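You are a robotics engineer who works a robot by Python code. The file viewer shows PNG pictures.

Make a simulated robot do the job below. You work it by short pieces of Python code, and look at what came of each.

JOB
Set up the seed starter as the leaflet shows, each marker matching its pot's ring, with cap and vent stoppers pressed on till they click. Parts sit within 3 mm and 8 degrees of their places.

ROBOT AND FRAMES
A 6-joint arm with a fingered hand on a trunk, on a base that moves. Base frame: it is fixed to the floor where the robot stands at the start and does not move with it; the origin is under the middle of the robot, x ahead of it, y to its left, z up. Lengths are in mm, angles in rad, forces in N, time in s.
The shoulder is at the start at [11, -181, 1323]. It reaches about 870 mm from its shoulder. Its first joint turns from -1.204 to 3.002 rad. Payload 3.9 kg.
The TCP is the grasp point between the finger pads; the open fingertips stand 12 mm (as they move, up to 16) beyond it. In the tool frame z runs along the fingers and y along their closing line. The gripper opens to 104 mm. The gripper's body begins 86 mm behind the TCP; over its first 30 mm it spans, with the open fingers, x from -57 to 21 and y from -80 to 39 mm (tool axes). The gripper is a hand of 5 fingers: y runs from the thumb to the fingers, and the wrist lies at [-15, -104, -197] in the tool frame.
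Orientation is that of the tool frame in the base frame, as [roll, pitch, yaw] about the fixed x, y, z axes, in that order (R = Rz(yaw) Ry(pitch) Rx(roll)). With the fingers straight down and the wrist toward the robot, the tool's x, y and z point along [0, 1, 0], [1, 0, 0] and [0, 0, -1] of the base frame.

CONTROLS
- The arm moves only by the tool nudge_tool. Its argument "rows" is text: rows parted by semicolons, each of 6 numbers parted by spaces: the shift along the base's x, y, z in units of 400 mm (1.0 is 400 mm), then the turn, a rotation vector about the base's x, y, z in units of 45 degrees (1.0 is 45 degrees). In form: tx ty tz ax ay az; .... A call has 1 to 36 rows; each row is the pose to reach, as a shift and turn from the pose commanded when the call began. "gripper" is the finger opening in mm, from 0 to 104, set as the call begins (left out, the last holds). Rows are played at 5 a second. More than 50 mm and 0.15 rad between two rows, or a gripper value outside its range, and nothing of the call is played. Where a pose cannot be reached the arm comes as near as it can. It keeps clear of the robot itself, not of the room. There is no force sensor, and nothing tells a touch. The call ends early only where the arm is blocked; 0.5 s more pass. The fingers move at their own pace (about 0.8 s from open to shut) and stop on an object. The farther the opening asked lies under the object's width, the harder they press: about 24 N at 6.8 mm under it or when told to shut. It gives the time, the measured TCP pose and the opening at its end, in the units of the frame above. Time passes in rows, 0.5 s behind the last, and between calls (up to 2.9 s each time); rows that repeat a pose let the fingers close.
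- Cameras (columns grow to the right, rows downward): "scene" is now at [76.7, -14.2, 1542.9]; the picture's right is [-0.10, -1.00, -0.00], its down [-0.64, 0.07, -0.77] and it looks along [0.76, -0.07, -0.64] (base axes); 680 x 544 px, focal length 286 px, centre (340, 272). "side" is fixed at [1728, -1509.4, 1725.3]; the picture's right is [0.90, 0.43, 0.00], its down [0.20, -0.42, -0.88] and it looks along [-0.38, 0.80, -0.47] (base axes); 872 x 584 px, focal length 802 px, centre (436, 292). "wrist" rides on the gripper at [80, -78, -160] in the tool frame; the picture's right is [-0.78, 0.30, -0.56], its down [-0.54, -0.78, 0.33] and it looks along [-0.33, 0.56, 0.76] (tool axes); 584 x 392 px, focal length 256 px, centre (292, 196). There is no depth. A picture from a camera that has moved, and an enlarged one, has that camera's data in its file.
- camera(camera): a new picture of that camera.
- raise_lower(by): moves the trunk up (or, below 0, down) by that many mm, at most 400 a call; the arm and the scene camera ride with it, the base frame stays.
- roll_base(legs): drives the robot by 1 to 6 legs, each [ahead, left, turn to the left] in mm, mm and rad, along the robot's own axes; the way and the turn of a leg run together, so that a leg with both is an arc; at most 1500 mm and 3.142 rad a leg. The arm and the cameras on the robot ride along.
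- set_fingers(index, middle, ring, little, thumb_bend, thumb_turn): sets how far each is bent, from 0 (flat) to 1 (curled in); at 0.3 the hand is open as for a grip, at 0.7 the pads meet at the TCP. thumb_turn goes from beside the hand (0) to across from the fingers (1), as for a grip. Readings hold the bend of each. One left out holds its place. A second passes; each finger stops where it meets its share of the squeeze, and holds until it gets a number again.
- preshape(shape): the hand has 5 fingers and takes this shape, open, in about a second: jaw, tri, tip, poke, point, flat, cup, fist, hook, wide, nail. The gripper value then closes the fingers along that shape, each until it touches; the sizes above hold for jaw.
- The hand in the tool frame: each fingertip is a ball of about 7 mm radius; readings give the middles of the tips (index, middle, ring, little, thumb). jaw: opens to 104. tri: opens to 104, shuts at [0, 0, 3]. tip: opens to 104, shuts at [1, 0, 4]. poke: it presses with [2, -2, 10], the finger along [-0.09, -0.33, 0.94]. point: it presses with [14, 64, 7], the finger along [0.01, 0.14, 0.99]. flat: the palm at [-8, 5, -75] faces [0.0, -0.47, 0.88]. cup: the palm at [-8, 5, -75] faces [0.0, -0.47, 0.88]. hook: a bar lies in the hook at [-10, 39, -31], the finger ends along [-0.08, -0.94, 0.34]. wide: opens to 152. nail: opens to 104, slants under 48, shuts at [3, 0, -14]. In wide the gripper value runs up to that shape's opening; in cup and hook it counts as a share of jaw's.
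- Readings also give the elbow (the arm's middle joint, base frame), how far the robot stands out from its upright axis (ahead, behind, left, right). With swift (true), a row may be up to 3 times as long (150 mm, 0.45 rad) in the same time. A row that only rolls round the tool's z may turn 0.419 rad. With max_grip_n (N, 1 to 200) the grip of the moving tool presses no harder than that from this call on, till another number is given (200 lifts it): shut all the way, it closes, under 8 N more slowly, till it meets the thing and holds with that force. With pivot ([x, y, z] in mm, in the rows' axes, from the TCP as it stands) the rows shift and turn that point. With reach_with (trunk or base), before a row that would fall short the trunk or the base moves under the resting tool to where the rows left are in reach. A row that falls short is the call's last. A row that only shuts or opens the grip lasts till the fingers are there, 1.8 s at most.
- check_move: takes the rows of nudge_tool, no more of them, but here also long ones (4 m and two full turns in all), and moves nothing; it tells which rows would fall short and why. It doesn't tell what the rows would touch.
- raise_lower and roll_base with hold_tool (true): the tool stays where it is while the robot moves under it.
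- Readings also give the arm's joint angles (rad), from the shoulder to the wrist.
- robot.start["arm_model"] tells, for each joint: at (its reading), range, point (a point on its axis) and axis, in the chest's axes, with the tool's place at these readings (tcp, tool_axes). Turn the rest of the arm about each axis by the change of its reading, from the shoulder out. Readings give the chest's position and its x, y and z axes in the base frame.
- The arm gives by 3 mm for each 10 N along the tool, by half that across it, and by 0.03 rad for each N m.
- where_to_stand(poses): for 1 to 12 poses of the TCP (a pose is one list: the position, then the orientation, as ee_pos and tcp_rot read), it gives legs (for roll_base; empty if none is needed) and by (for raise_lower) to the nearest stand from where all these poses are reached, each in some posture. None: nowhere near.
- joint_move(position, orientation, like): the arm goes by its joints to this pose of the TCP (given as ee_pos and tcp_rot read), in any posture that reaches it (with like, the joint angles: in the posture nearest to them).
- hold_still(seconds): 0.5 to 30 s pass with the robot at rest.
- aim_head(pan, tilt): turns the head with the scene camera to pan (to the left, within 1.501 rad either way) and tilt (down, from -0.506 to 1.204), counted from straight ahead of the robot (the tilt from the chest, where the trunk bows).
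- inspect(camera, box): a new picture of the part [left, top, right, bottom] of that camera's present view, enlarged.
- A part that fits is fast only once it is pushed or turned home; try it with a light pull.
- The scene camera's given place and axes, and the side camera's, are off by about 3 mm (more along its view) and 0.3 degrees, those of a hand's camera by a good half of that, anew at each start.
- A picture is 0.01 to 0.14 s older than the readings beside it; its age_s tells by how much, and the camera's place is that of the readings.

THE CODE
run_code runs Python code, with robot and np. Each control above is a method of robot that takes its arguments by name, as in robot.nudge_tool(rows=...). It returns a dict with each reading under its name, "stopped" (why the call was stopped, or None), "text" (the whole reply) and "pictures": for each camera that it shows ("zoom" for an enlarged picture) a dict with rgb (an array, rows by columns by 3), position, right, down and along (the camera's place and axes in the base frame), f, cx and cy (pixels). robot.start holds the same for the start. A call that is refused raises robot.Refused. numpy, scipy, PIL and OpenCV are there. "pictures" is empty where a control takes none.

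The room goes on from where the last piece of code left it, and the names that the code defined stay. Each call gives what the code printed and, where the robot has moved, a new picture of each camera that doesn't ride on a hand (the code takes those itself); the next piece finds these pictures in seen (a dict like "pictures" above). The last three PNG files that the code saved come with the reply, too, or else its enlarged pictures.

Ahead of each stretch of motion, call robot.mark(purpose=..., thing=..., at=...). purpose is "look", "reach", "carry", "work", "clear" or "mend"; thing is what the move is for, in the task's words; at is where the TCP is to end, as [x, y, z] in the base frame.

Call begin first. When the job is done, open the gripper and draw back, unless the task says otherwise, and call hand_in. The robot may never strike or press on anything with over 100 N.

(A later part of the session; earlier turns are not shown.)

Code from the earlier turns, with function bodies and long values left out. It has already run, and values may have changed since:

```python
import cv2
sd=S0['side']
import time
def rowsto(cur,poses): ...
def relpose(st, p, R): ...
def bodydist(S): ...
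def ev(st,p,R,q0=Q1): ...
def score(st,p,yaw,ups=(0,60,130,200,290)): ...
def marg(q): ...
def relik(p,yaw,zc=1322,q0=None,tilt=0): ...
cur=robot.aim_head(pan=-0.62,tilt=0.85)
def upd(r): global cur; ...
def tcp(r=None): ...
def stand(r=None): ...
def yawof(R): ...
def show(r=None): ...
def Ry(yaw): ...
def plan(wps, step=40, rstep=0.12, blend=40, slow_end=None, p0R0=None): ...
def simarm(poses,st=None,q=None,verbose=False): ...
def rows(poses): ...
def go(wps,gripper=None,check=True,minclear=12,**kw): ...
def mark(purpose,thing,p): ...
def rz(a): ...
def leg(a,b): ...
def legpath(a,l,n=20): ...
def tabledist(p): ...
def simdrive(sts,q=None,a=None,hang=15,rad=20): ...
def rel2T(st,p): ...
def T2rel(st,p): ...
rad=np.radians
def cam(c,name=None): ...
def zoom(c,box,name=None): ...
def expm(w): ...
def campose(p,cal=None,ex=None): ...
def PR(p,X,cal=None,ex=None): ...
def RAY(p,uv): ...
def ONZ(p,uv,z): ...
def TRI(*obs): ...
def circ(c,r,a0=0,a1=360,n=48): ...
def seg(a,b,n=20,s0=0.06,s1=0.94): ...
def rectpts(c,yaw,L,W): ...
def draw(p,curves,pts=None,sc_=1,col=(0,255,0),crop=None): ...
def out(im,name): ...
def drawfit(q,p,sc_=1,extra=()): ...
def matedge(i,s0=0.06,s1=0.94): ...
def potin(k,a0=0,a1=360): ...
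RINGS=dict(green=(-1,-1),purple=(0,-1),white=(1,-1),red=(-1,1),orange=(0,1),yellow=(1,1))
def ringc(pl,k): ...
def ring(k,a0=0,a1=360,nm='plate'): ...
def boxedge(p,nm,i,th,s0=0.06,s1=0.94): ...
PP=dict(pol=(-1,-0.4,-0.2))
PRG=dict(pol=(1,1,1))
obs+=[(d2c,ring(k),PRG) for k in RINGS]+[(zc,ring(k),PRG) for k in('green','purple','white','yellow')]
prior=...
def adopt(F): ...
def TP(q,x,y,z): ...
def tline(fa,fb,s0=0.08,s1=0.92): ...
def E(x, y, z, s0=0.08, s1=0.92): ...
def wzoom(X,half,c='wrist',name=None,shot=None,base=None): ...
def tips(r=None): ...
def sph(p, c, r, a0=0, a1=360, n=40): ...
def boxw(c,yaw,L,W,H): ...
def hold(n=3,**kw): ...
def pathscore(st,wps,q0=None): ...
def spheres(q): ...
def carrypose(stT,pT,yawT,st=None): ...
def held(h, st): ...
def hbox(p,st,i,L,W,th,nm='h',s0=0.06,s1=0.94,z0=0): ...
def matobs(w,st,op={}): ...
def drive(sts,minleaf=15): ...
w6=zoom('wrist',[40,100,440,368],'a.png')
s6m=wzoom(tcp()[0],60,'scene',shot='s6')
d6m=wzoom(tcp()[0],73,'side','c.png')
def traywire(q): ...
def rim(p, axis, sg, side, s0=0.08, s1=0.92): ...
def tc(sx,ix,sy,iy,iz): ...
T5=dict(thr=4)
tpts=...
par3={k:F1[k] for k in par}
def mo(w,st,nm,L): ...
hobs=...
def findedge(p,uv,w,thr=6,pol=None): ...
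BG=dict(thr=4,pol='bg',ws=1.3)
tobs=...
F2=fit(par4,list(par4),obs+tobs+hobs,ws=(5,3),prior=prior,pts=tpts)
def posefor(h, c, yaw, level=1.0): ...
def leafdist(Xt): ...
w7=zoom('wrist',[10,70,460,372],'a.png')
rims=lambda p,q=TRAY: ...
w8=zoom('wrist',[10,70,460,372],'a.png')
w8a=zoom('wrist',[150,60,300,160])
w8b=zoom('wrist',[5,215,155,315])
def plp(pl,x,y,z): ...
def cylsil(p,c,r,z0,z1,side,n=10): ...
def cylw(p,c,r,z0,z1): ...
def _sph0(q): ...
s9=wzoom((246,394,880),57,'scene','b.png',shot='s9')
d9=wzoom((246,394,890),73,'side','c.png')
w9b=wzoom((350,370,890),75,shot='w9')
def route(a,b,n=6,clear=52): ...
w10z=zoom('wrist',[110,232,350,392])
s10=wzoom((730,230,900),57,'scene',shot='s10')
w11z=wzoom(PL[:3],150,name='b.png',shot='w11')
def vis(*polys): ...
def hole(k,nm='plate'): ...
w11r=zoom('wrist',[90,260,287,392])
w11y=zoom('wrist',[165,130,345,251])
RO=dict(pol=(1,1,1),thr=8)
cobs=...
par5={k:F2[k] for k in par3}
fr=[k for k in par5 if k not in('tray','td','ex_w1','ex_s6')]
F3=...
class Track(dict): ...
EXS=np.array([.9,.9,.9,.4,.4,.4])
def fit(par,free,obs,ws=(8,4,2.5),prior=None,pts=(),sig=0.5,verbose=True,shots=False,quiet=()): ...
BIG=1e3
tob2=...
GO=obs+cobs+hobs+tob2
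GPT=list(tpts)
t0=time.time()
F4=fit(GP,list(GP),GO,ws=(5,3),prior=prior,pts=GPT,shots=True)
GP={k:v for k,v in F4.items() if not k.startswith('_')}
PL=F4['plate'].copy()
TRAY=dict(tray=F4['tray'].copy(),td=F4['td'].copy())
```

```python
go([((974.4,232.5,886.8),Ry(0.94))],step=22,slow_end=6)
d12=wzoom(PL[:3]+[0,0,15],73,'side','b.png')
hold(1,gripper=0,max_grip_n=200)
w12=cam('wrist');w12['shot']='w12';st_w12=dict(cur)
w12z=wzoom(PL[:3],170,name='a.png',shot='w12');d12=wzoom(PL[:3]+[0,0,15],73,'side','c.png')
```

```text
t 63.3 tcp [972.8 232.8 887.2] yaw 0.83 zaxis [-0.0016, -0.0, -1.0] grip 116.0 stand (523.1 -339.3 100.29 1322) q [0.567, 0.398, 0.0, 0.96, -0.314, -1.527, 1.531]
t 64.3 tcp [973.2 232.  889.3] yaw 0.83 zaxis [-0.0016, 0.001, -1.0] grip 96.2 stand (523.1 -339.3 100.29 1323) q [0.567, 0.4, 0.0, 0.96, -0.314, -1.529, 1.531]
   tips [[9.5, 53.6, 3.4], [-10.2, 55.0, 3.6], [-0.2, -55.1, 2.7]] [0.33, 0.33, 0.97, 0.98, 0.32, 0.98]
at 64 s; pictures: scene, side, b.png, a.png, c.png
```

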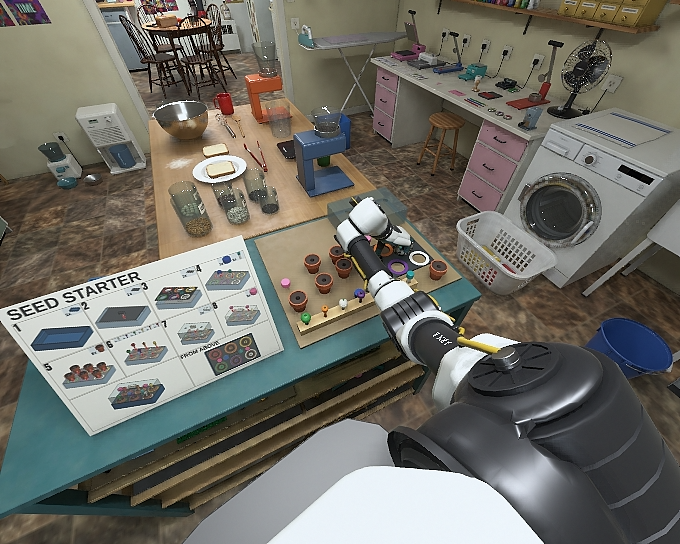

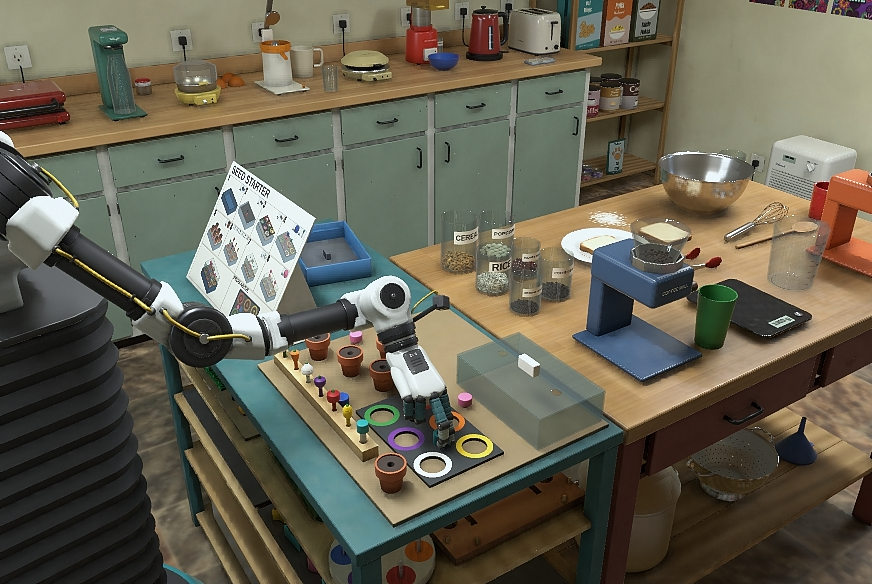

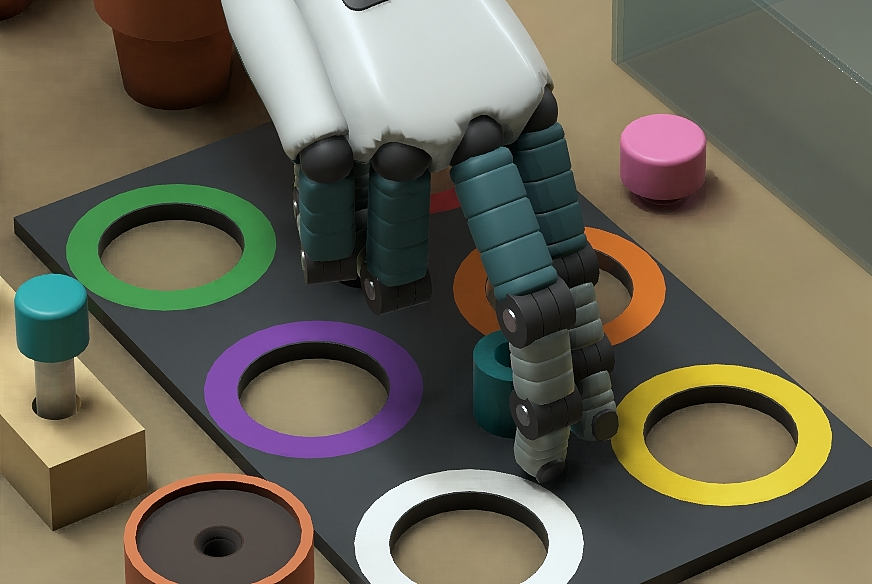

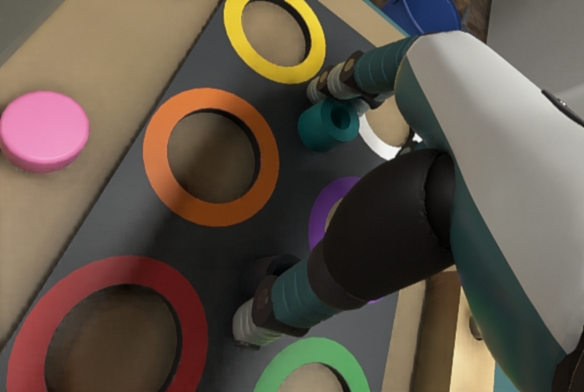

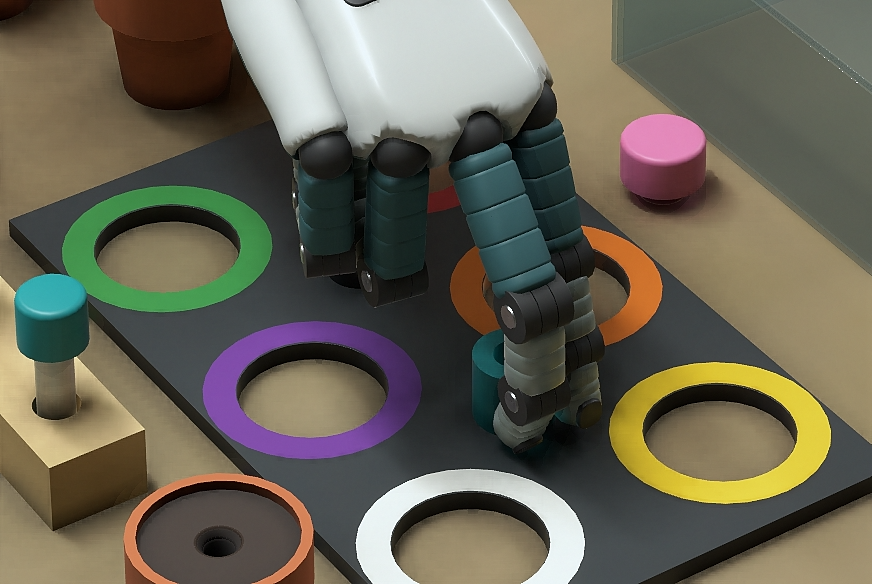

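```python
def hring(st,k,a0=0,a1=360,nm='h',r=31):
    def f(q):
        c,R=held(q[nm],st);i,j=RINGS[k];return c+circ([i*80,j*42,0],r,a0,a1,32)@R.T
    return f
def platefit(st,h0,shot,verbose=True):
    b=cam('wrist');c,R=held(np.array(h0,float),st);o=[]
    for k,half in(('red',85),('orange',65),('yellow',50)):
        z=wzoom(c+R@np.array([RINGS[k][0]*80,42,0]),half,shot=shot,base=b);o.append((z,hring(st,k),RO))
    z=wzoom(c+R@np.array([-80,-42,0]),60,shot=shot,base=b);o.append((z,hring(st,'green',-40,60),RO))
    return fit(dict(h=h0),['h'],o,ws=(14,6,3),verbose=verbose)
p0,R0=tcp();hh=np.r_[R0.T@(PL[:3]+[-1,-1,0]-p0),0,0,90.3]
H12=platefit(cur,hh,'w12');print(held(H12['h'],cur))
HELD=[(x,y,20,4) for x in (-74,-25,25,74) for y in np.linspace(-119,119,7)]
stT=(-440,230,rad(48));cp=carrypose(stT,(246.5,393.8,1182),-11.95);print(cp[0],yawof(cp[1]))
wp=[(p0+[0,0,140],R0),cp];o=simarm(plan(wp,step=35));print(o)
rt=route(stand(),stT,n=4);print(np.array(rt),simdrive(rt,o[1]))
mark('carry','ring plate',(246.5,393.8,915))
go(wp,step=35);print(cur['fingertips'])
st_w13=dict(cur);H13=platefit(cur,H12['h'],'w13')
cam('wrist','a.png');wzoom(tcp()[0],100,'side','b.png')
```

```text
h [-0.25  0.45 15.06  0.14 -0.17 90.75] +- [0.02, 0.02, 0.05, 0.05, 0.07, 0.02]
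res [(25, 0.27), (32, 0.09), (32, 0.18), (32, 0.32)]
(array([973.58, 231.79, 874.24]), array([[ 1.  , -0.03, -0.  ],
       [ 0.03,  1.  , -0.  ],
       [ 0.  ,  0.  ,  1.  ]]))
[ 813.48  304.01 1182.  ] 40.3355457663955
(array([116.66,  76.04,   0.14]), array([ 1.  ,  0.19,  0.  ,  1.3 , -0.4 , -1.86,  0.7 ]))
[[ 192.41 -385.81    1.52]
 [-133.97 -328.29    1.29]
 [-362.56  -93.53    1.07]
 [-440.    230.      0.84]] ([[-24.876839737898603, 333.76010977740594, -0.2281387312064458], [3.90051899979248, 332.10109315163584, -0.2281387312064458], [130.25358206102516, 301.4447871809273, -0.228138731206446], [219.05510449958695, 251.32859781178573, -0.2281387312064458]], array([ 50.,  34., 150., 226.]))
t 67.4 tcp [ 814.3  303.7 1179.3] yaw 40.14 zaxis [0.003, -0.0027, -1.0] grip 0.0 stand (523.1 -339.3 100.29 1322) q [0.983, 0.19, 0.0, 1.351, -0.417, -1.89, 0.689]
[[7.0, 0.1, 2.2], [-9.8, -6.6, -2.9], [-24.9, -4.6, -64.4], [-36.5, -6.5, -70.2], [-1.0, 11.7, -4.3]]
h [ 1.6  -0.67  9.48 -6.22 -5.06 90.24] +- [0.11, 0.06, 0.16, 0.22, 0.28, 0.07]
res [(2, 0.16), (2, 1.42), (3, 0.12), (7, 0.74)]
at 67 s; pictures: scene, side, a.png, b.png
```

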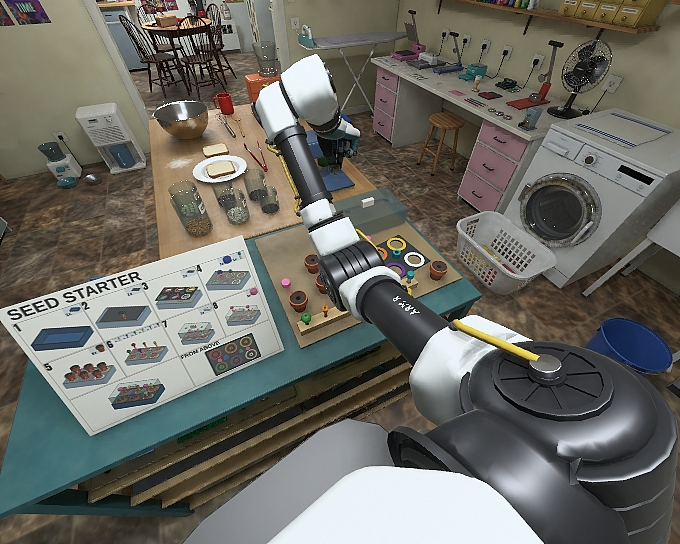

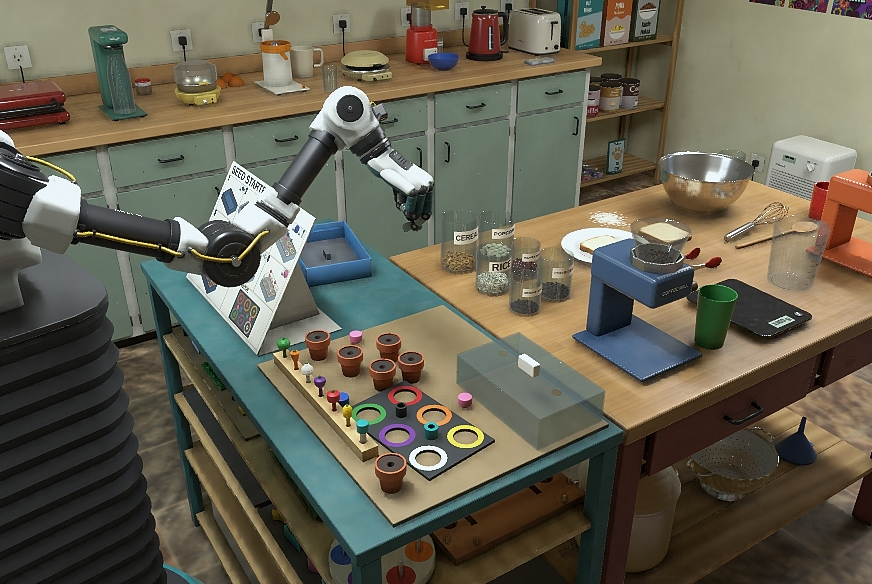

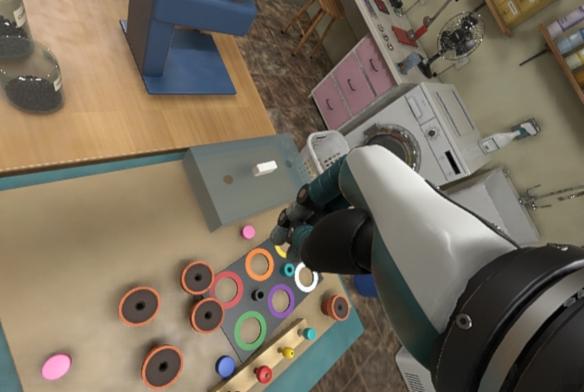

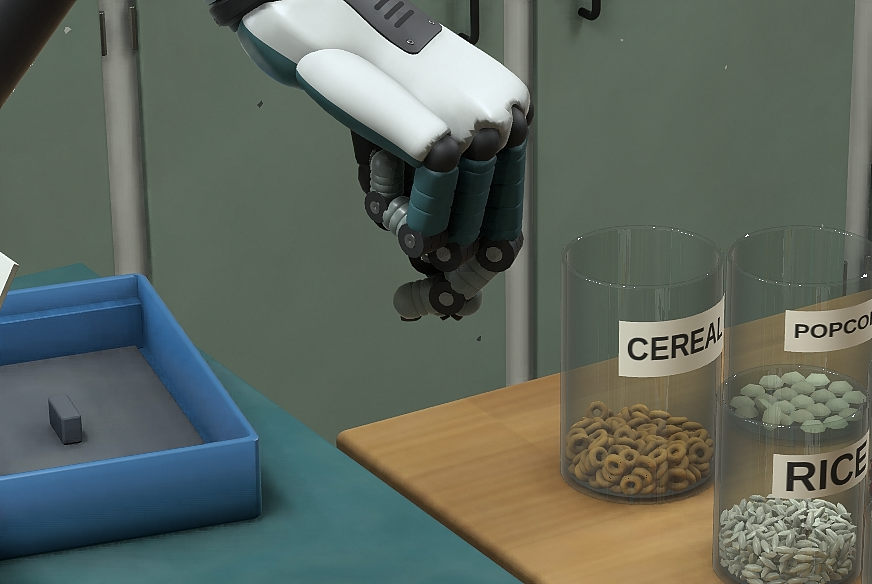

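```python
HELD=[]
d14=zoom('side',[335,370,510,490],'a.png');d14b=zoom('side',[290,322,435,419],'b.png')
w14=zoom('wrist',[170,235,360,392],'c.png');w14['shot']='w14'
for k,uv in dict(green=(369,413),red=(405,395),purple=(397,435),orange=(434,414),white=(428,458),yellow=(465,436)).items():print(k,ONZ(sd,uv,873.6),ringc(PL,k))
```

```text
green [879.18 171.09 873.6 ] [895.14 188.85 873.6 ]
red [866.37 252.62 873.6 ] [893.76 272.86 873.6 ]
purple [959.67 181.51 873.6 ] [975.13 190.16 873.6 ]
orange [943.58 266.29 873.6 ] [973.75 274.17 873.6 ]
white [1038.92  193.94  873.6 ] [1055.11  191.47  873.6 ]
yellow [1024.17  277.29  873.6 ] [1053.73  275.48  873.6 ]
at 67 s; pictures: a.png, b.png, c.png
```

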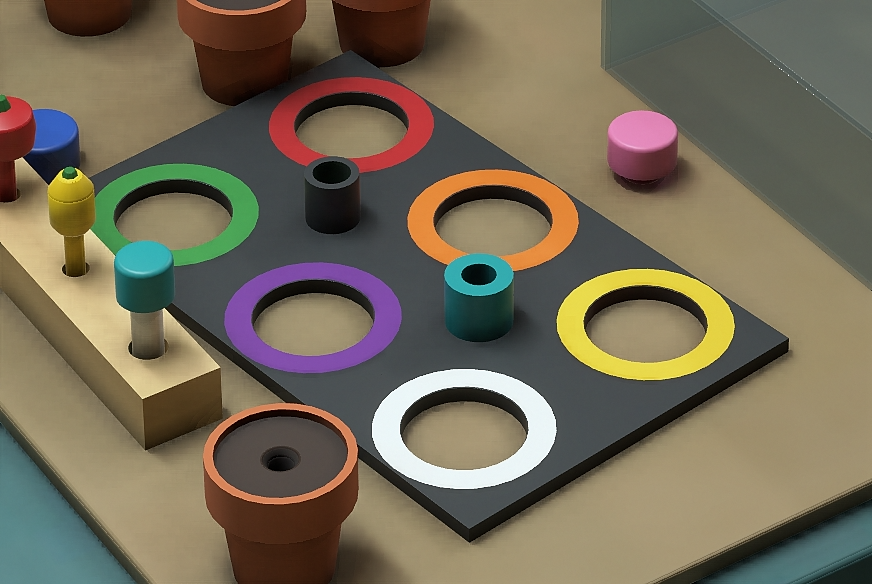

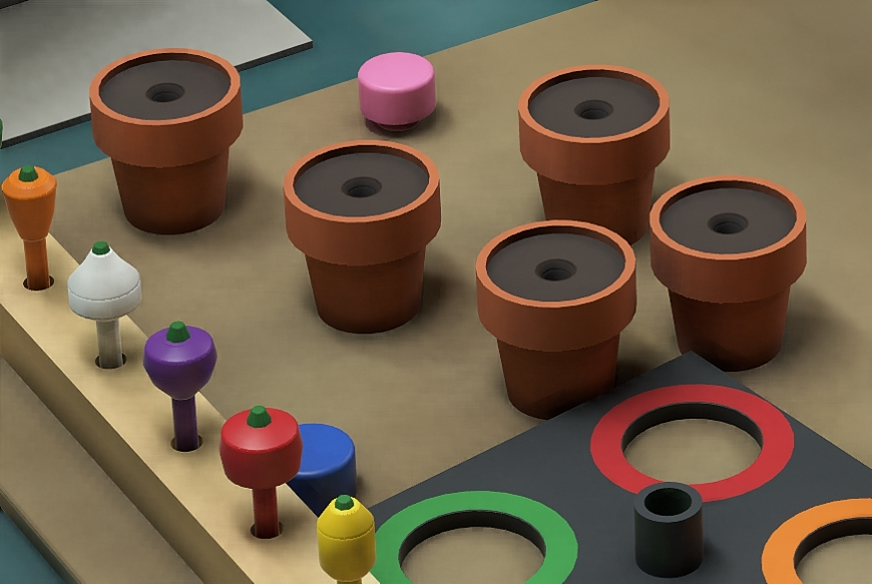

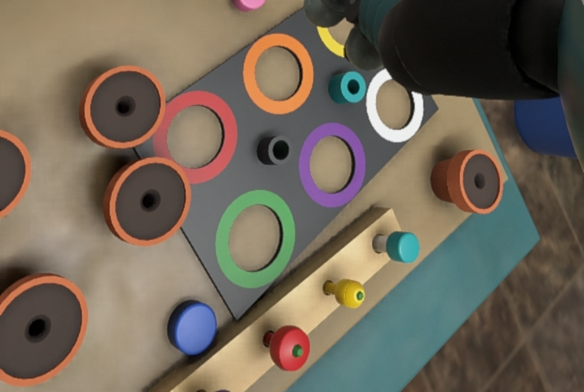

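```python
o=[(d14,ring(k),PRG) for k in('red','purple','orange','white','yellow')]+[(w14,ring(k),RO) for k in('green','purple','orange')]
F=fit(dict(plate=[952,223.8,873.6,8.4,80,42,31]),[('plate',[0,1,2,3])],o,ws=(9,4,2),shots=True,quiet=('ex',));PL2=F['plate']
POT={k:GP[k].copy() for k in('pA','pB','pC','pD','pE')}
F=fit(dict(potz=GP['potz'],**POT),list(POT),[(d14b,potin(k),PP) for k in POT],ws=(6,3));print(POT)
POT={k:F[k].copy() for k in POT}
for k in('pB','pE'):print(k,rz(-rad(PL2[3]))[:2,:2]@(POT[k]-PL2[:2]))
print(rectpts(PL2[:3],PL2[3],237.6,147.6))
print('rack',ONZ(d14,(146,447),867.8),ONZ(d14,(222,415),867.8),TRI((d14,(143,401)),(w14,(404,231))))
for uv,r in [((365,419),0)]:pass
out(draw(d14b,cylw(d14b,POT['pE'],17,867.8,868)+cylw(d14b,POT['pE'],24,898,914.3)+cylw(d14b,POT['pC'],17,867.8,868)+cylw(d14b,POT['pC'],24,898,914.3)+[circ([*POT['pC'],897],19.5,0,359),circ([*POT['pC'],911.3],6,0,359),circ([*POT['pC'],911.3],21.3,0,359)],sc_=1.6),'a.png')
```

```text
plate [952.35 222.86 874.1    9.15  80.    42.    31.  ] +- [0.32, 0.2, 0.29, 0.03]
res [(30, 0.1), (31, 0.16), (28, 0.12), (32, 0.09), (32, 0.1), (32, 0.14), (32, 0.08), (32, 0.21)]
pA [736.17 292.73] +- [0.11, 0.09]
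pB [818.08 294.2 ] +- [0.1, 0.08]
pC [737.56 207.71] +- [0.1, 0.08]
pD [651.38 180.25] +- [0.11, 0.09]
pE [812.16 236.12] +- [0.1, 0.08]
res [(32, 0.06), (32, 0.05), (32, 0.07), (32, 0.06), (32, 0.07)]
{'pA': array([736.2 , 292.85]), 'pB': array([818.09, 294.34]), 'pC': array([737.68, 207.78]), 'pD': array([651.41, 180.32]), 'pE': array([812.75, 236.27])}
pB [-121.21   91.79]
pE [-136.29   35.39]
[array([846.8, 131.1, 874.1]), array([1081.38,  168.89,  874.1 ]), array([1057.9 ,  314.62,  874.1 ]), array([823.32, 276.82, 874.1 ])]
rack [982.64 102.86 867.8 ] [981.84 132.42 867.8 ] (array([985.87, 105.44, 888.29]), [[11.8, 0.3], [0.3, 5.6]])
at 67 s; pictures: a.png
```

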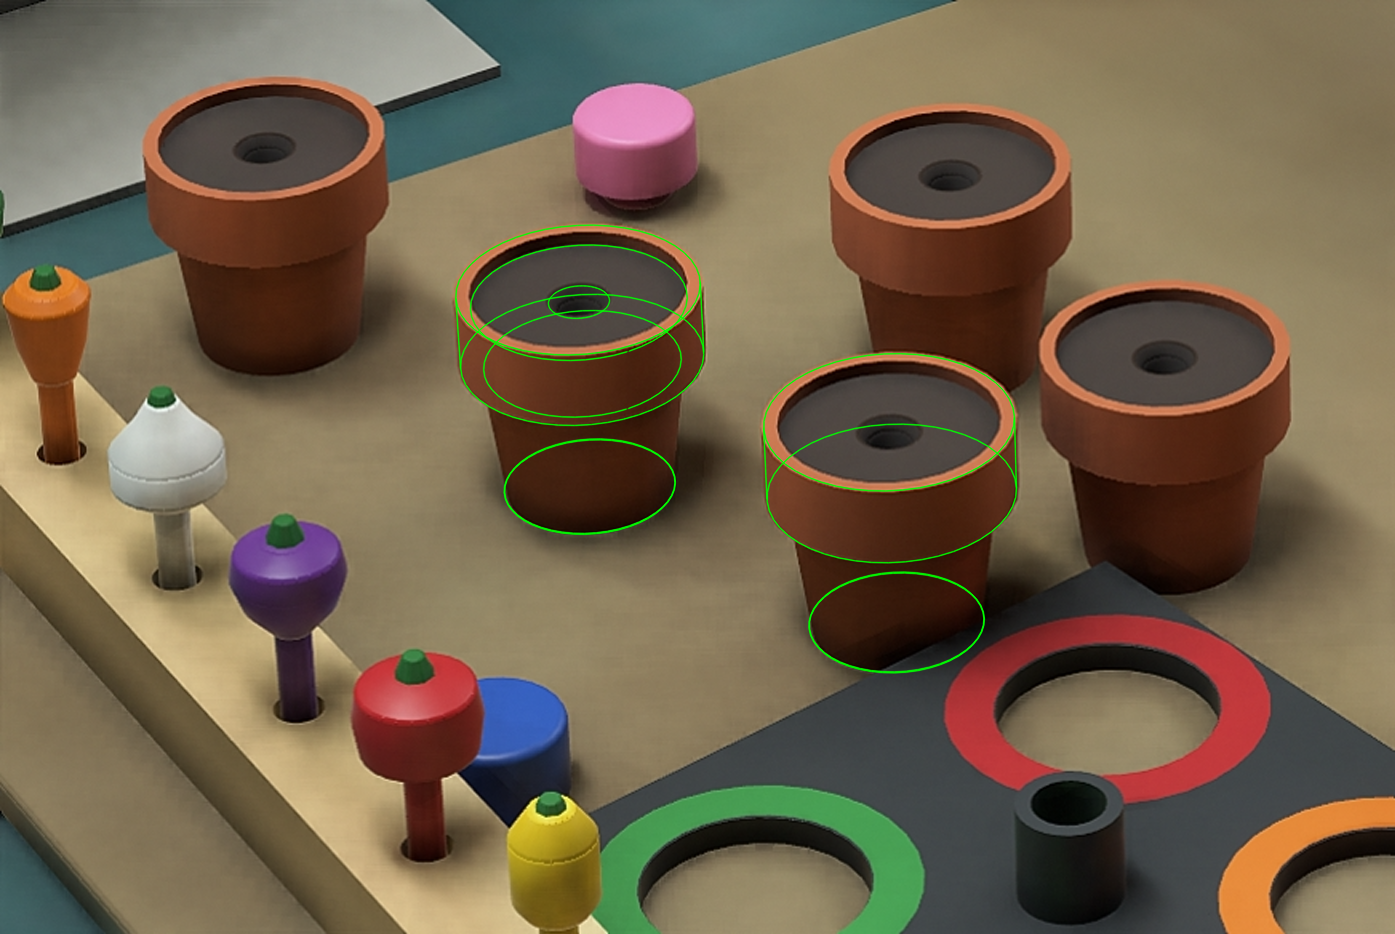

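```python
mark('mend','ring plate',(952,223,889))
go([((945,228,1010),Ry(12)),((952.3,223.0,935),Ry(9.15))],gripper=104)
upd(robot.set_fingers(index=0.26,middle=0.27,thumb_bend=0.26));print(cur['fingertips'])
go([((952.35,222.9,888.6),Ry(9.15))],step=22,slow_end=6);print(cur['fingertips'])
w15=wzoom(plp(PL2,-45,0,15),55,name='a.png',shot='w15');wzoom(plp(PL2,-30,0,25),57,'scene','b.png');wzoom(plp(PL2,0,0,20),73,'side','c.png')
tp=tips();print([rz(-rad(PL2[3]))@(t-PL2[:3]) for t in tp[[0,1,4]]])
```

```text
t 69.9 tcp [953.1 222.6 934.1] yaw 9.43 zaxis [-0.0006, -0.0001, -1.0] grip 97.3 stand (523.1 -339.3 100.29 1322) q [0.473, 0.424, 0.0, 1.272, -0.262, -1.662, 1.368]
[[6.8, 61.9, 1.3], [-10.4, 63.5, 3.3], [-24.9, -6.8, -55.1], [-36.2, -7.6, -62.4], [-0.2, -63.0, 0.1]]
t 72.3 tcp [950.4 223.1 888.9] yaw 8.97 zaxis [-0.0022, -0.0024, -1.0] grip 110.6 stand (523.1 -339.3 100.29 1322) q [0.456, 0.391, 0.0, 1.155, -0.29, -1.546, 1.428]
[[6.8, 61.9, 1.3], [-10.4, 63.5, 3.3], [-24.9, -6.8, -55.1], [-36.2, -7.6, -62.4], [-0.2, -63.0, 0.1]]
[array([60.  ,  7.11, 13.32]), array([ 61.54, -10.1 ,  11.35]), array([-64.92,   0.52,  14.86])]
at 72 s; pictures: scene, side, a.png, b.png, c.png
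```

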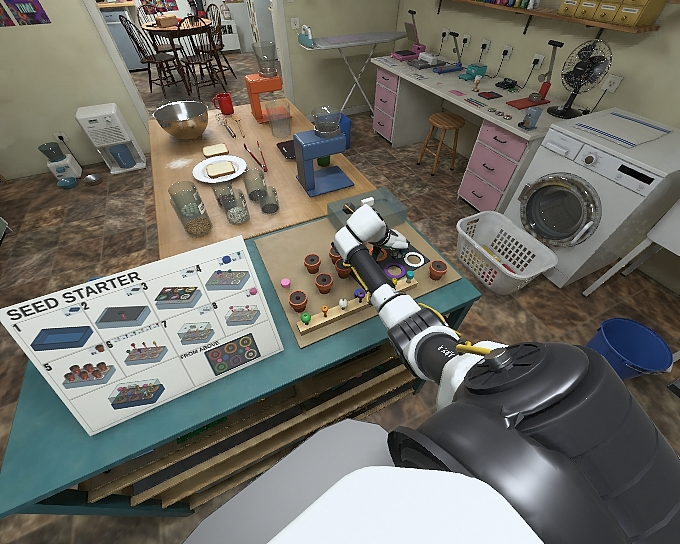

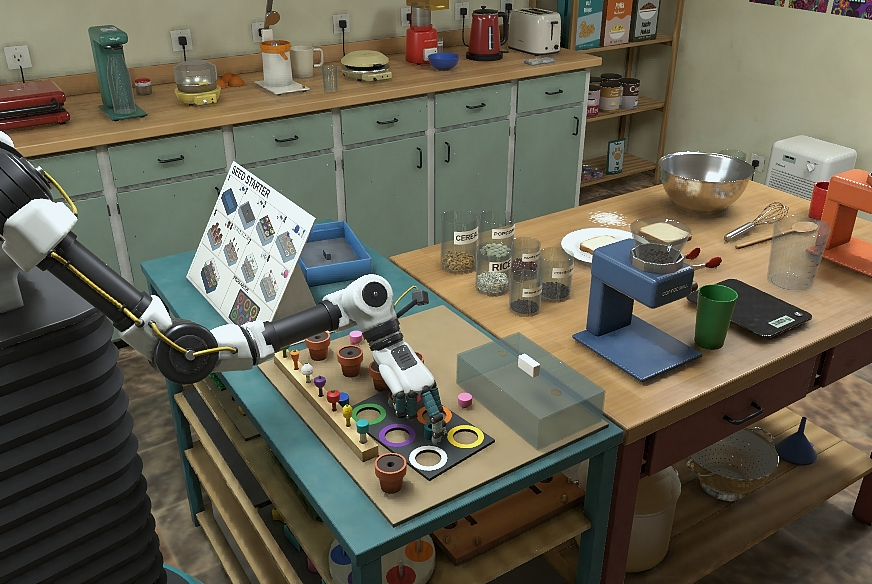

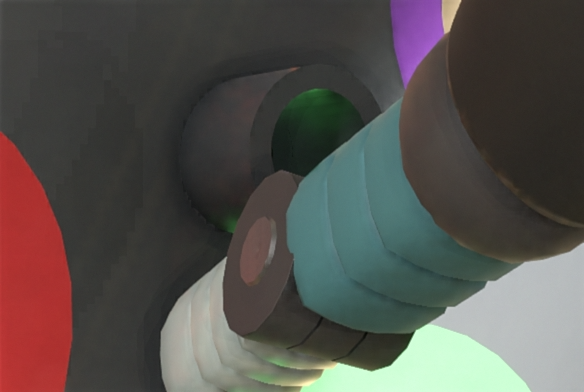

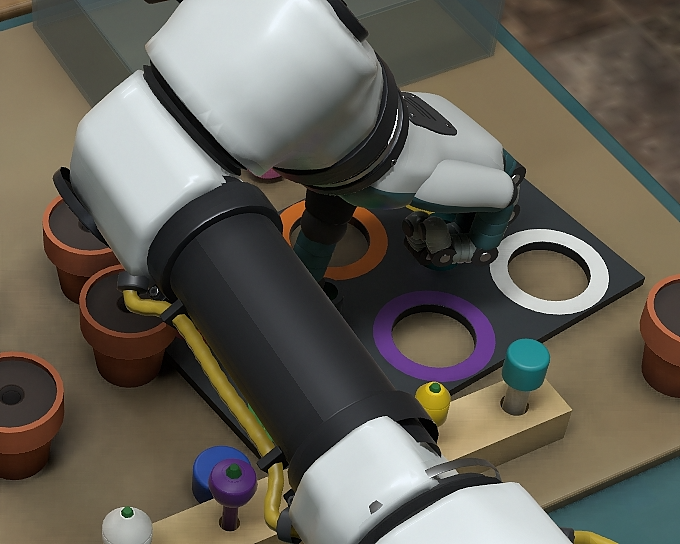

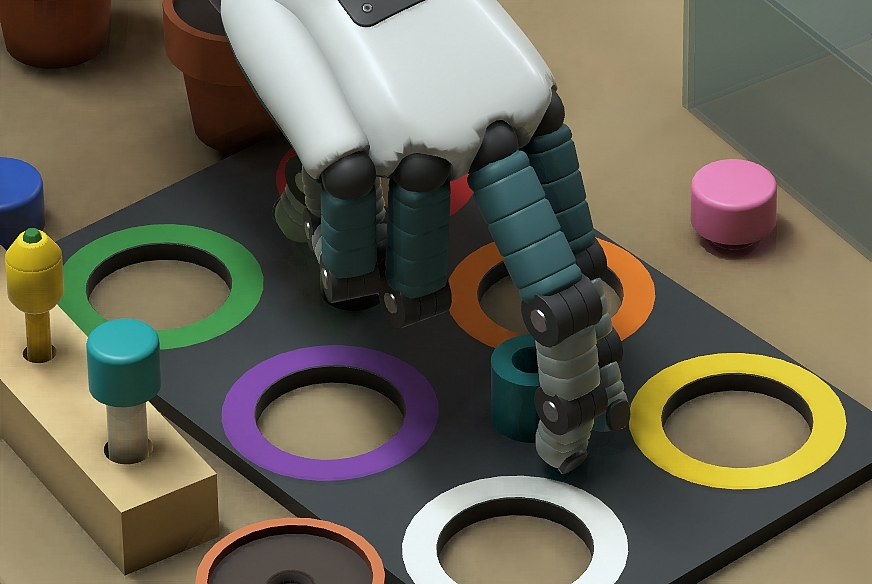

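```python
def shift(d,n=1,**kw):
    p,R=tcp();r=upd(robot.nudge_tool(rows=rows([(p+np.array(d,float)*min(1,(i+1)/n),R) for i in range(n)]),**kw));show();print('   tips',np.array(r['fingertips'])[[0,1,4]].tolist());return r
ex_=rz(rad(9.15))@np.array([1,0,0.])
shift(ex_*2.0,n=3,gripper=88,max_grip_n=7)
p0,R0=tcp();hh=np.r_[R0.T@(PL2[:3]-p0),0,0,90.2]
H16=platefit(cur,hh,'w16');print(held(H16['h'],cur)[0])
wzoom(plp(PL2,-45,0,15),55,name='a.png')
```

```text
t 73.7 tcp [953.5 223.7 889.6] yaw 8.97 zaxis [-0.0003, -0.0021, -1.0] grip 94.2 stand (523.1 -339.3 100.29 1322) q [0.461, 0.393, 0.0, 1.145, -0.29, -1.539, 1.428]
   tips [[8.8, 56.1, 4.4], [-10.0, 54.2, 4.3], [0.2, -57.3, 2.1]]
h [ 0.73  1.05 15.36  0.21  0.04 90.85] +- [0.02, 0.02, 0.05, 0.05, 0.07, 0.02]
res [(22, 0.22), (32, 0.12), (32, 0.17), (28, 0.29)]
[954.42 224.55 874.24]
at 74 s; pictures: scene, side, a.png
```

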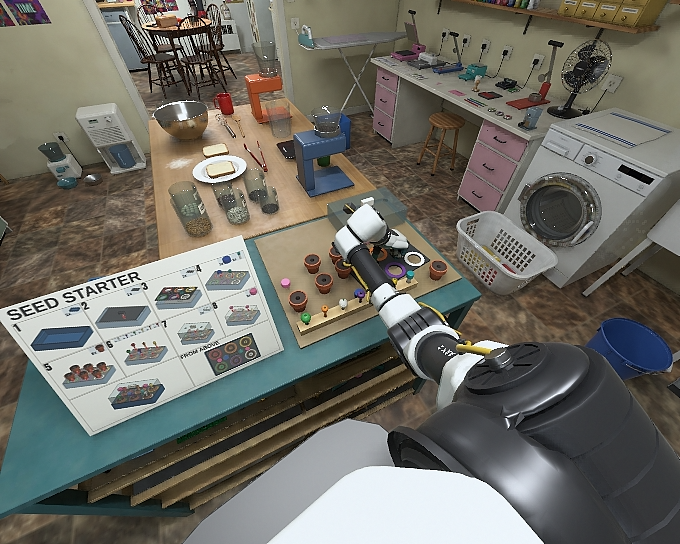

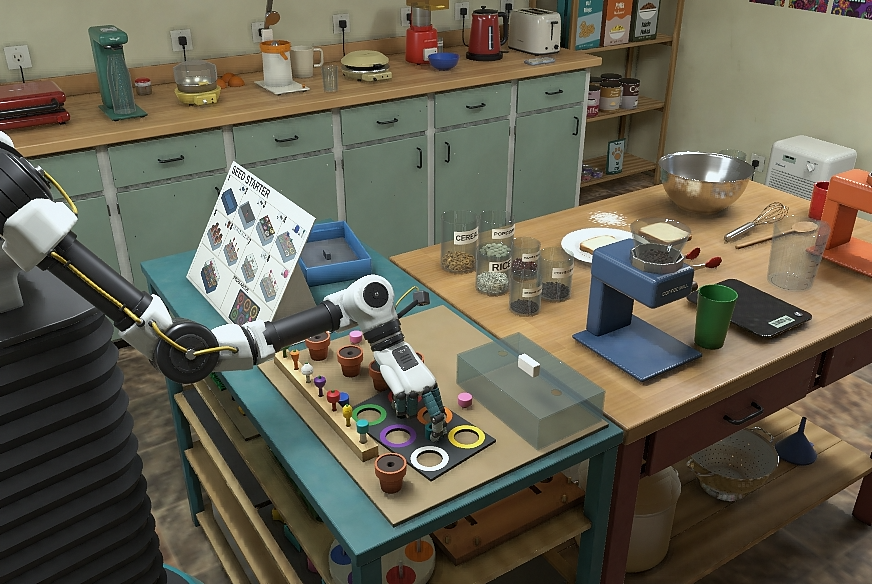

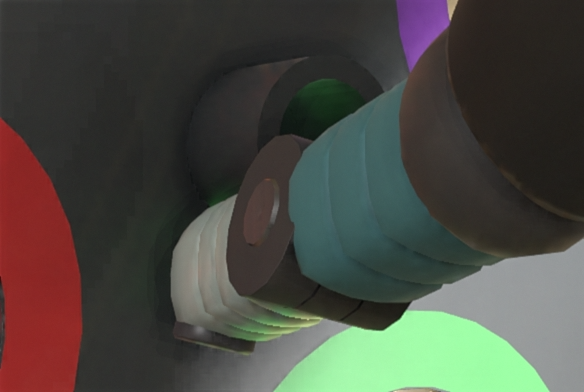

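```python
p0,R0=tcp()
ps=[(p0,R0)]*2+[(p0+ex_*a+[0,0,z],R0) for a,z in[(0,1.5),(2,3.5),(6,5),(12,6),(17,6.5),(20,7)]]
upd(robot.nudge_tool(rows=rows(ps)));show();print(np.array(cur['fingertips'])[[0,1,4]].tolist())
H17=platefit(cur,H16['h'],'w17');print(held(H17['h'],cur)[0])
wzoom(tcp()[0]-ex_*45,55,name='a.png');wzoom(plp(PL2,20,0,20),85,'side','c.png')
```

```text
t 76.0 tcp [974.2 227.7 895.2] yaw 8.97 zaxis [-0.0022, -0.0024, -1.0] grip 95.1 stand (523.1 -339.3 100.29 1322) q [0.482, 0.433, 0.0, 1.117, -0.255, -1.524, 1.407]
[[9.5, 54.7, 3.8], [-9.8, 54.0, 4.1], [0.7, -56.8, 2.7]]
h [-0.95 -1.08 15.39  1.73  0.04 92.48] +- [0.02, 0.02, 0.05, 0.05, 0.07, 0.02]
res [(25, 0.3), (27, 0.08), (31, 0.16), (32, 0.38)]
[973.2  226.56 879.81]
at 76 s; pictures: scene, side, a.png, c.png
```

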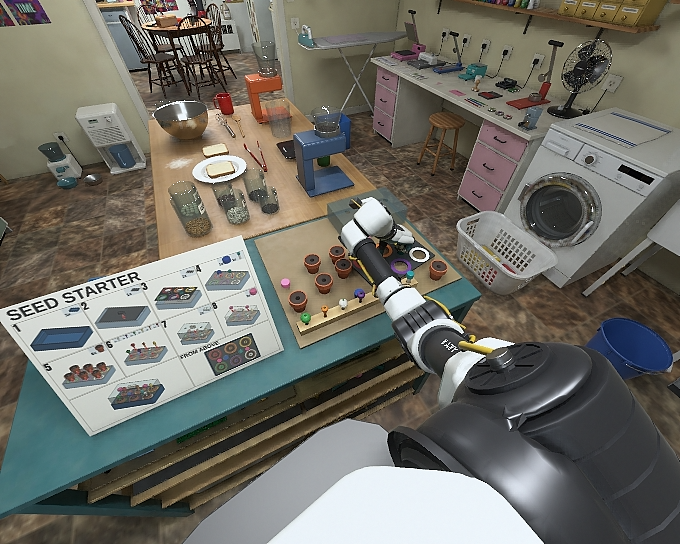

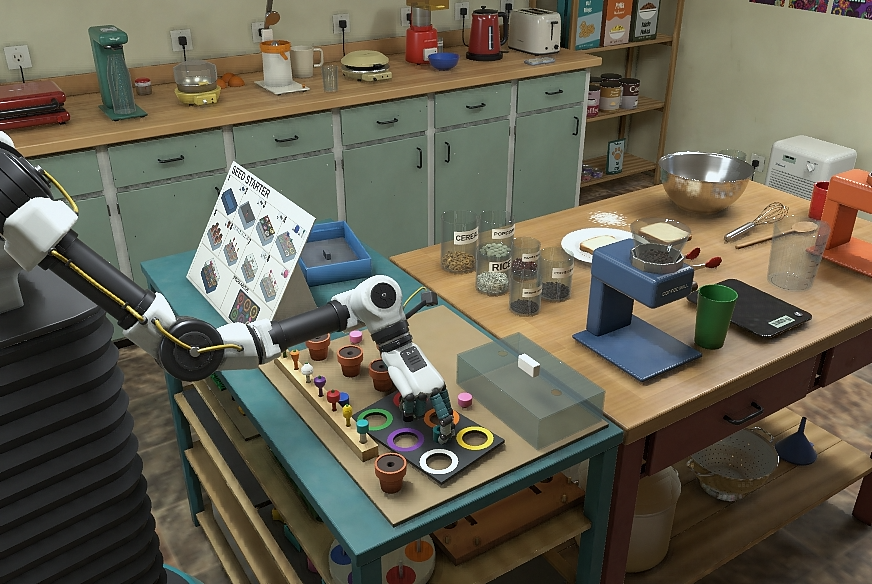

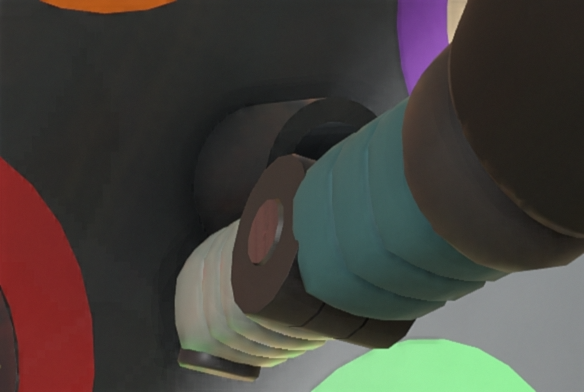

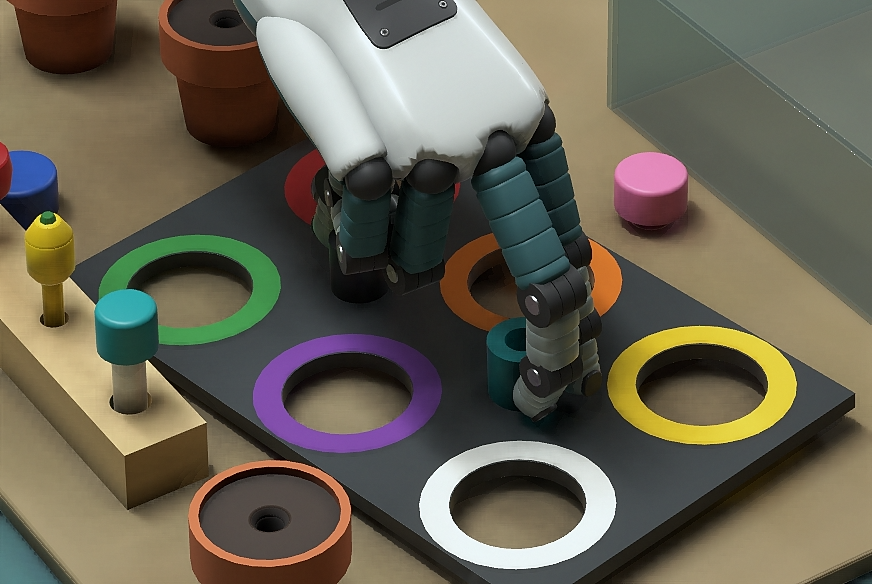

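```python
def hinfo(H,st=None):
    st=st or cur;c,R=held(H['h'],st);p,Rt=tcp(st)
    print('  centre',c,'yaw %.2f'%np.degrees(np.arctan2(R[1,0],R[0,0])),'normal',R[:,2].round(3).tolist(),'black',Rt.T@(c+R@[-40,0,12]-p),'teal',Rt.T@(c+R@[40,0,12]-p))
hinfo(H17)
upd(robot.hold_still(seconds=2.0));show();print(np.array(cur['fingertips'])[[0,1,4]].tolist())
H18=platefit(cur,H17['h'],'w18');hinfo(H18)
```

```text
centre [973.2  226.56 879.81] yaw 11.44 normal [-0.013, -0.02, 1.0] black [ -2.91 -41.26   4.16] teal [ 0.54 38.65  2.64]
t 78.0 tcp [974.3 227.2 895.3] yaw 8.97 zaxis [-0.0022, -0.0024, -1.0] grip 95.1 stand (523.1 -339.3 100.29 1322) q [0.48, 0.433, 0.0, 1.119, -0.255, -1.525, 1.408]
[[8.5, 55.4, 4.1], [-9.8, 54.0, 4.1], [0.7, -56.8, 2.7]]
h [-0.85 -0.88 15.57  2.01  0.2  92.26] +- [0.02, 0.02, 0.05, 0.05, 0.07, 0.02]
res [(25, 0.34), (31, 0.09), (32, 0.18), (32, 0.35)]
  centre [973.48 226.16 879.74] yaw 11.22 normal [-0.013, -0.025, 1.0] black [ -2.72 -41.07   4.39] teal [ 0.42 38.85  2.75]
at 78 s; pictures: scene, side, 188_zoom.png, 189_zoom.png, 190_zoom.png
```

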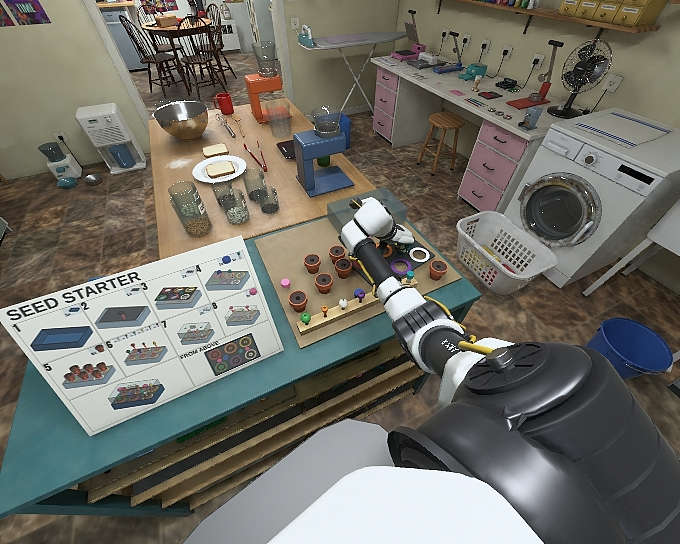

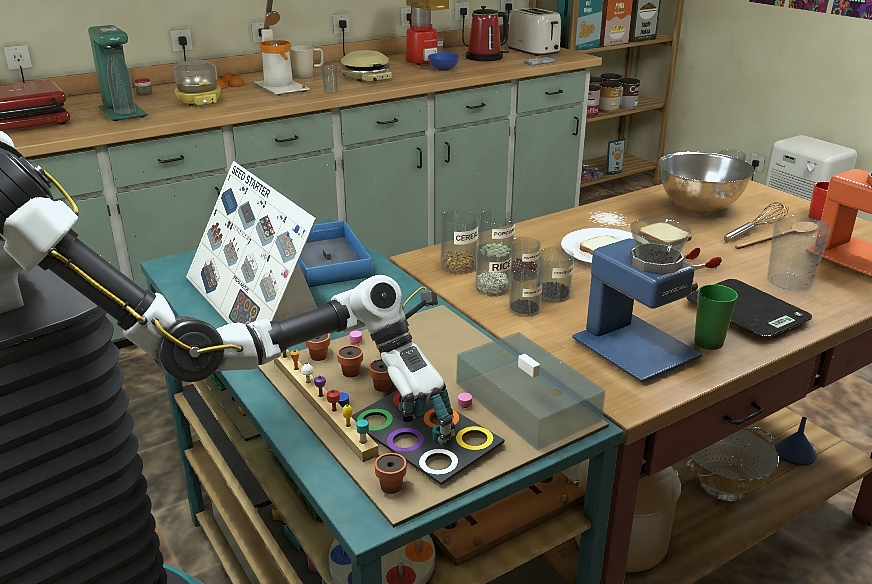

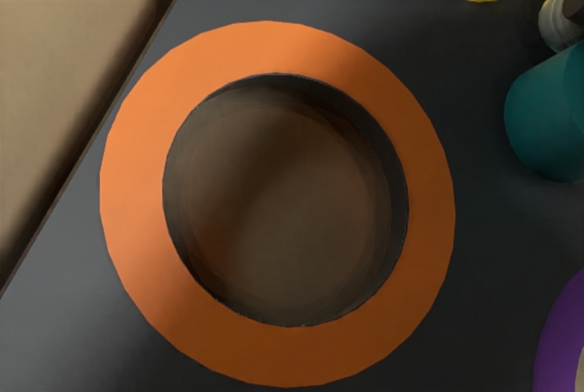

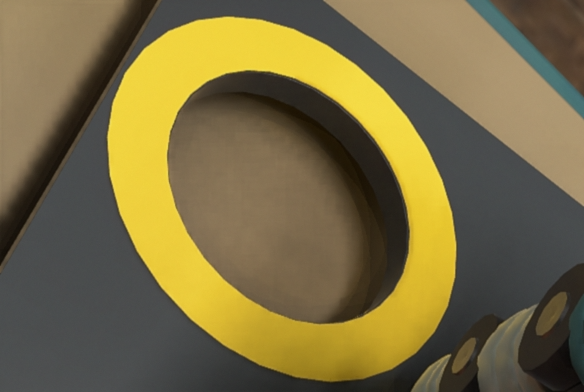

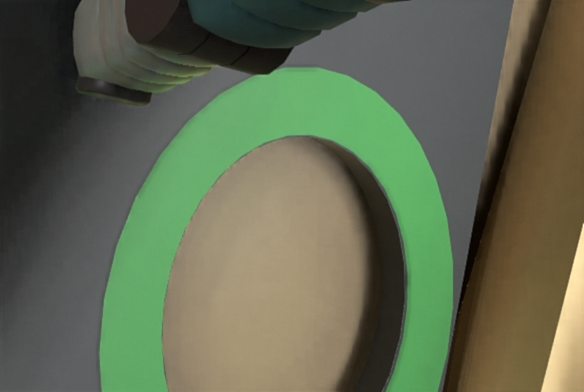

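```python
p0,R0=tcp();pe,Re=posefor(np.r_[H18['h'][:3],0,0,H18['h'][5]],[1068,236,886],1.0)
wp=[(p0+[25,8,4],Ry(4)),(pe,Re)];print(pe,yawof(Re),simarm(plan(wp,step=18)))
go(wp,step=18,slow_end=6,blend=15)
H19=platefit(cur,H18['h'],'w19');hinfo(H19)
wzoom(tcp()[0],100,'side','c.png')
```

```text
[1068.9   236.83  901.57] -1.2597613877193987 (array([200.67,  77.06,   0.45]), array([ 0.81,  0.52,  0.  ,  0.49, -0.29, -1.26,  1.48]))
t 80.4 tcp [1068.3  237.6  901.5] yaw -1.46 zaxis [0.0056, 0.0019, -1.0] grip 95.2 stand (523.1 -339.3 100.29 1321) q [0.719, 0.532, 0.0, 0.654, -0.258, -1.346, 1.477]
h [-4.5  -0.59 17.91  2.44 -1.45 94.06] +- [0.02, 0.02, 0.05, 0.05, 0.08, 0.02]
res [(25, 0.26), (27, 0.07), (29, 0.14), (31, 0.36)]
  centre [1067.72  233.15  883.58] yaw 2.60 normal [-0.048, -0.013, 0.999] black [ -7.49 -40.96   7.65] teal [-1.82 38.76  4.19]
at 80 s; pictures: scene, side, c.png
```

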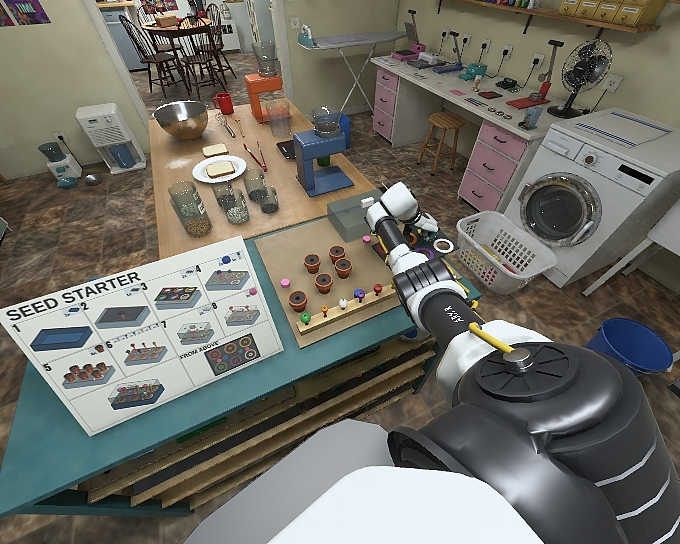

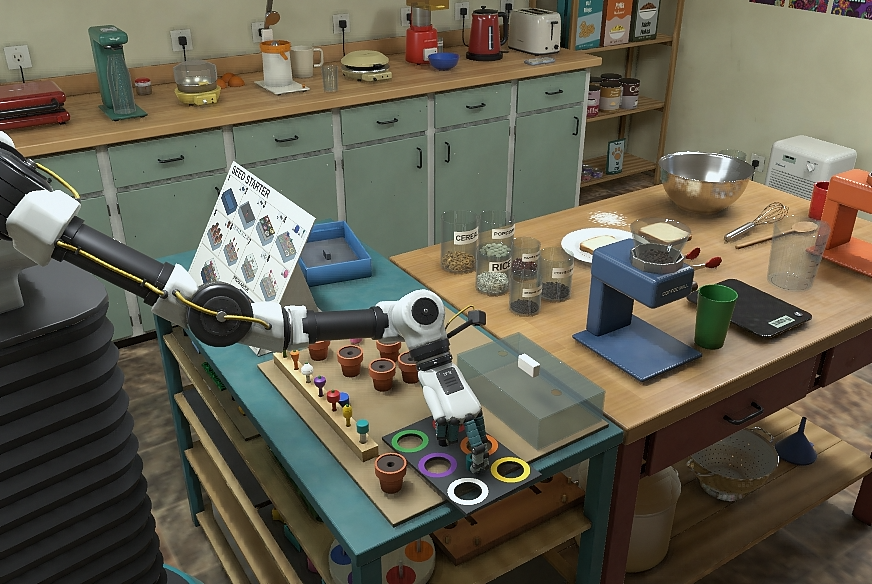

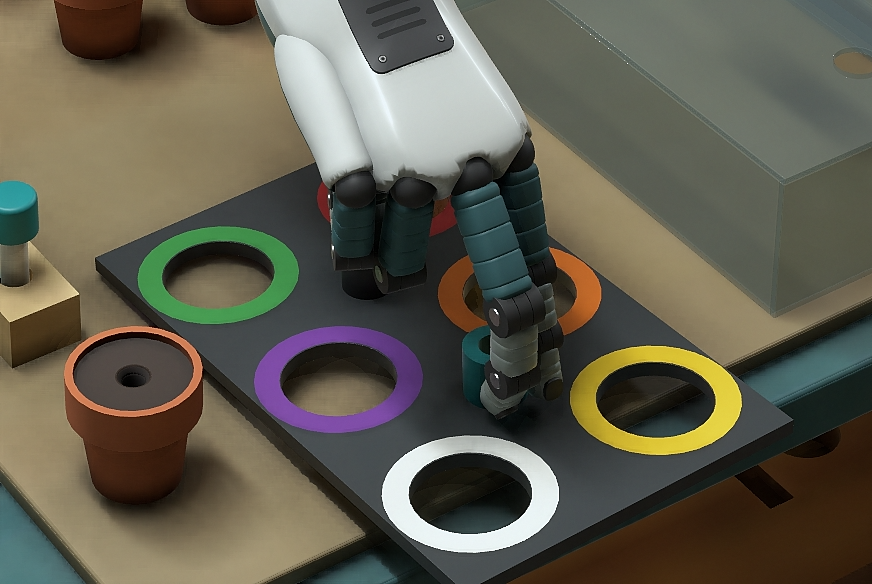

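```python
print(cur['fingertips'],cur['bend'])
c,R=held(H19['h'],cur)
a=wzoom(c+R@[-45,0,15],55);b=wzoom(c+R@[45,0,15],49)
tp=tips()
ia=draw(a,[sph(a,tp[4],7),c+circ([-40,0,20],10,0,359)@R.T,c+circ([-40,0,0],10,0,359)@R.T],sc_=1.4);ib=draw(b,[sph(b,tp[0],7),sph(b,tp[1],7),c+circ([40,0,20],12,0,359)@R.T,c+circ([40,0,0],12,0,359)@R.T],sc_=1.4)
out(np.hstack([ia,ib]),'a.png');wzoom(c+R@[0,0,15],57,'scene','b.png')
```

```text
[[9.9, 55.1, 3.9], [-8.4, 52.6, 5.0], [-24.9, -6.1, -65.0], [-37.2, -5.1, -69.8], [0.7, -56.8, 2.7]] [0.33, 0.34, 1.0, 1.0, 0.34, 0.98]
at 80 s; pictures: a.png, b.png
```

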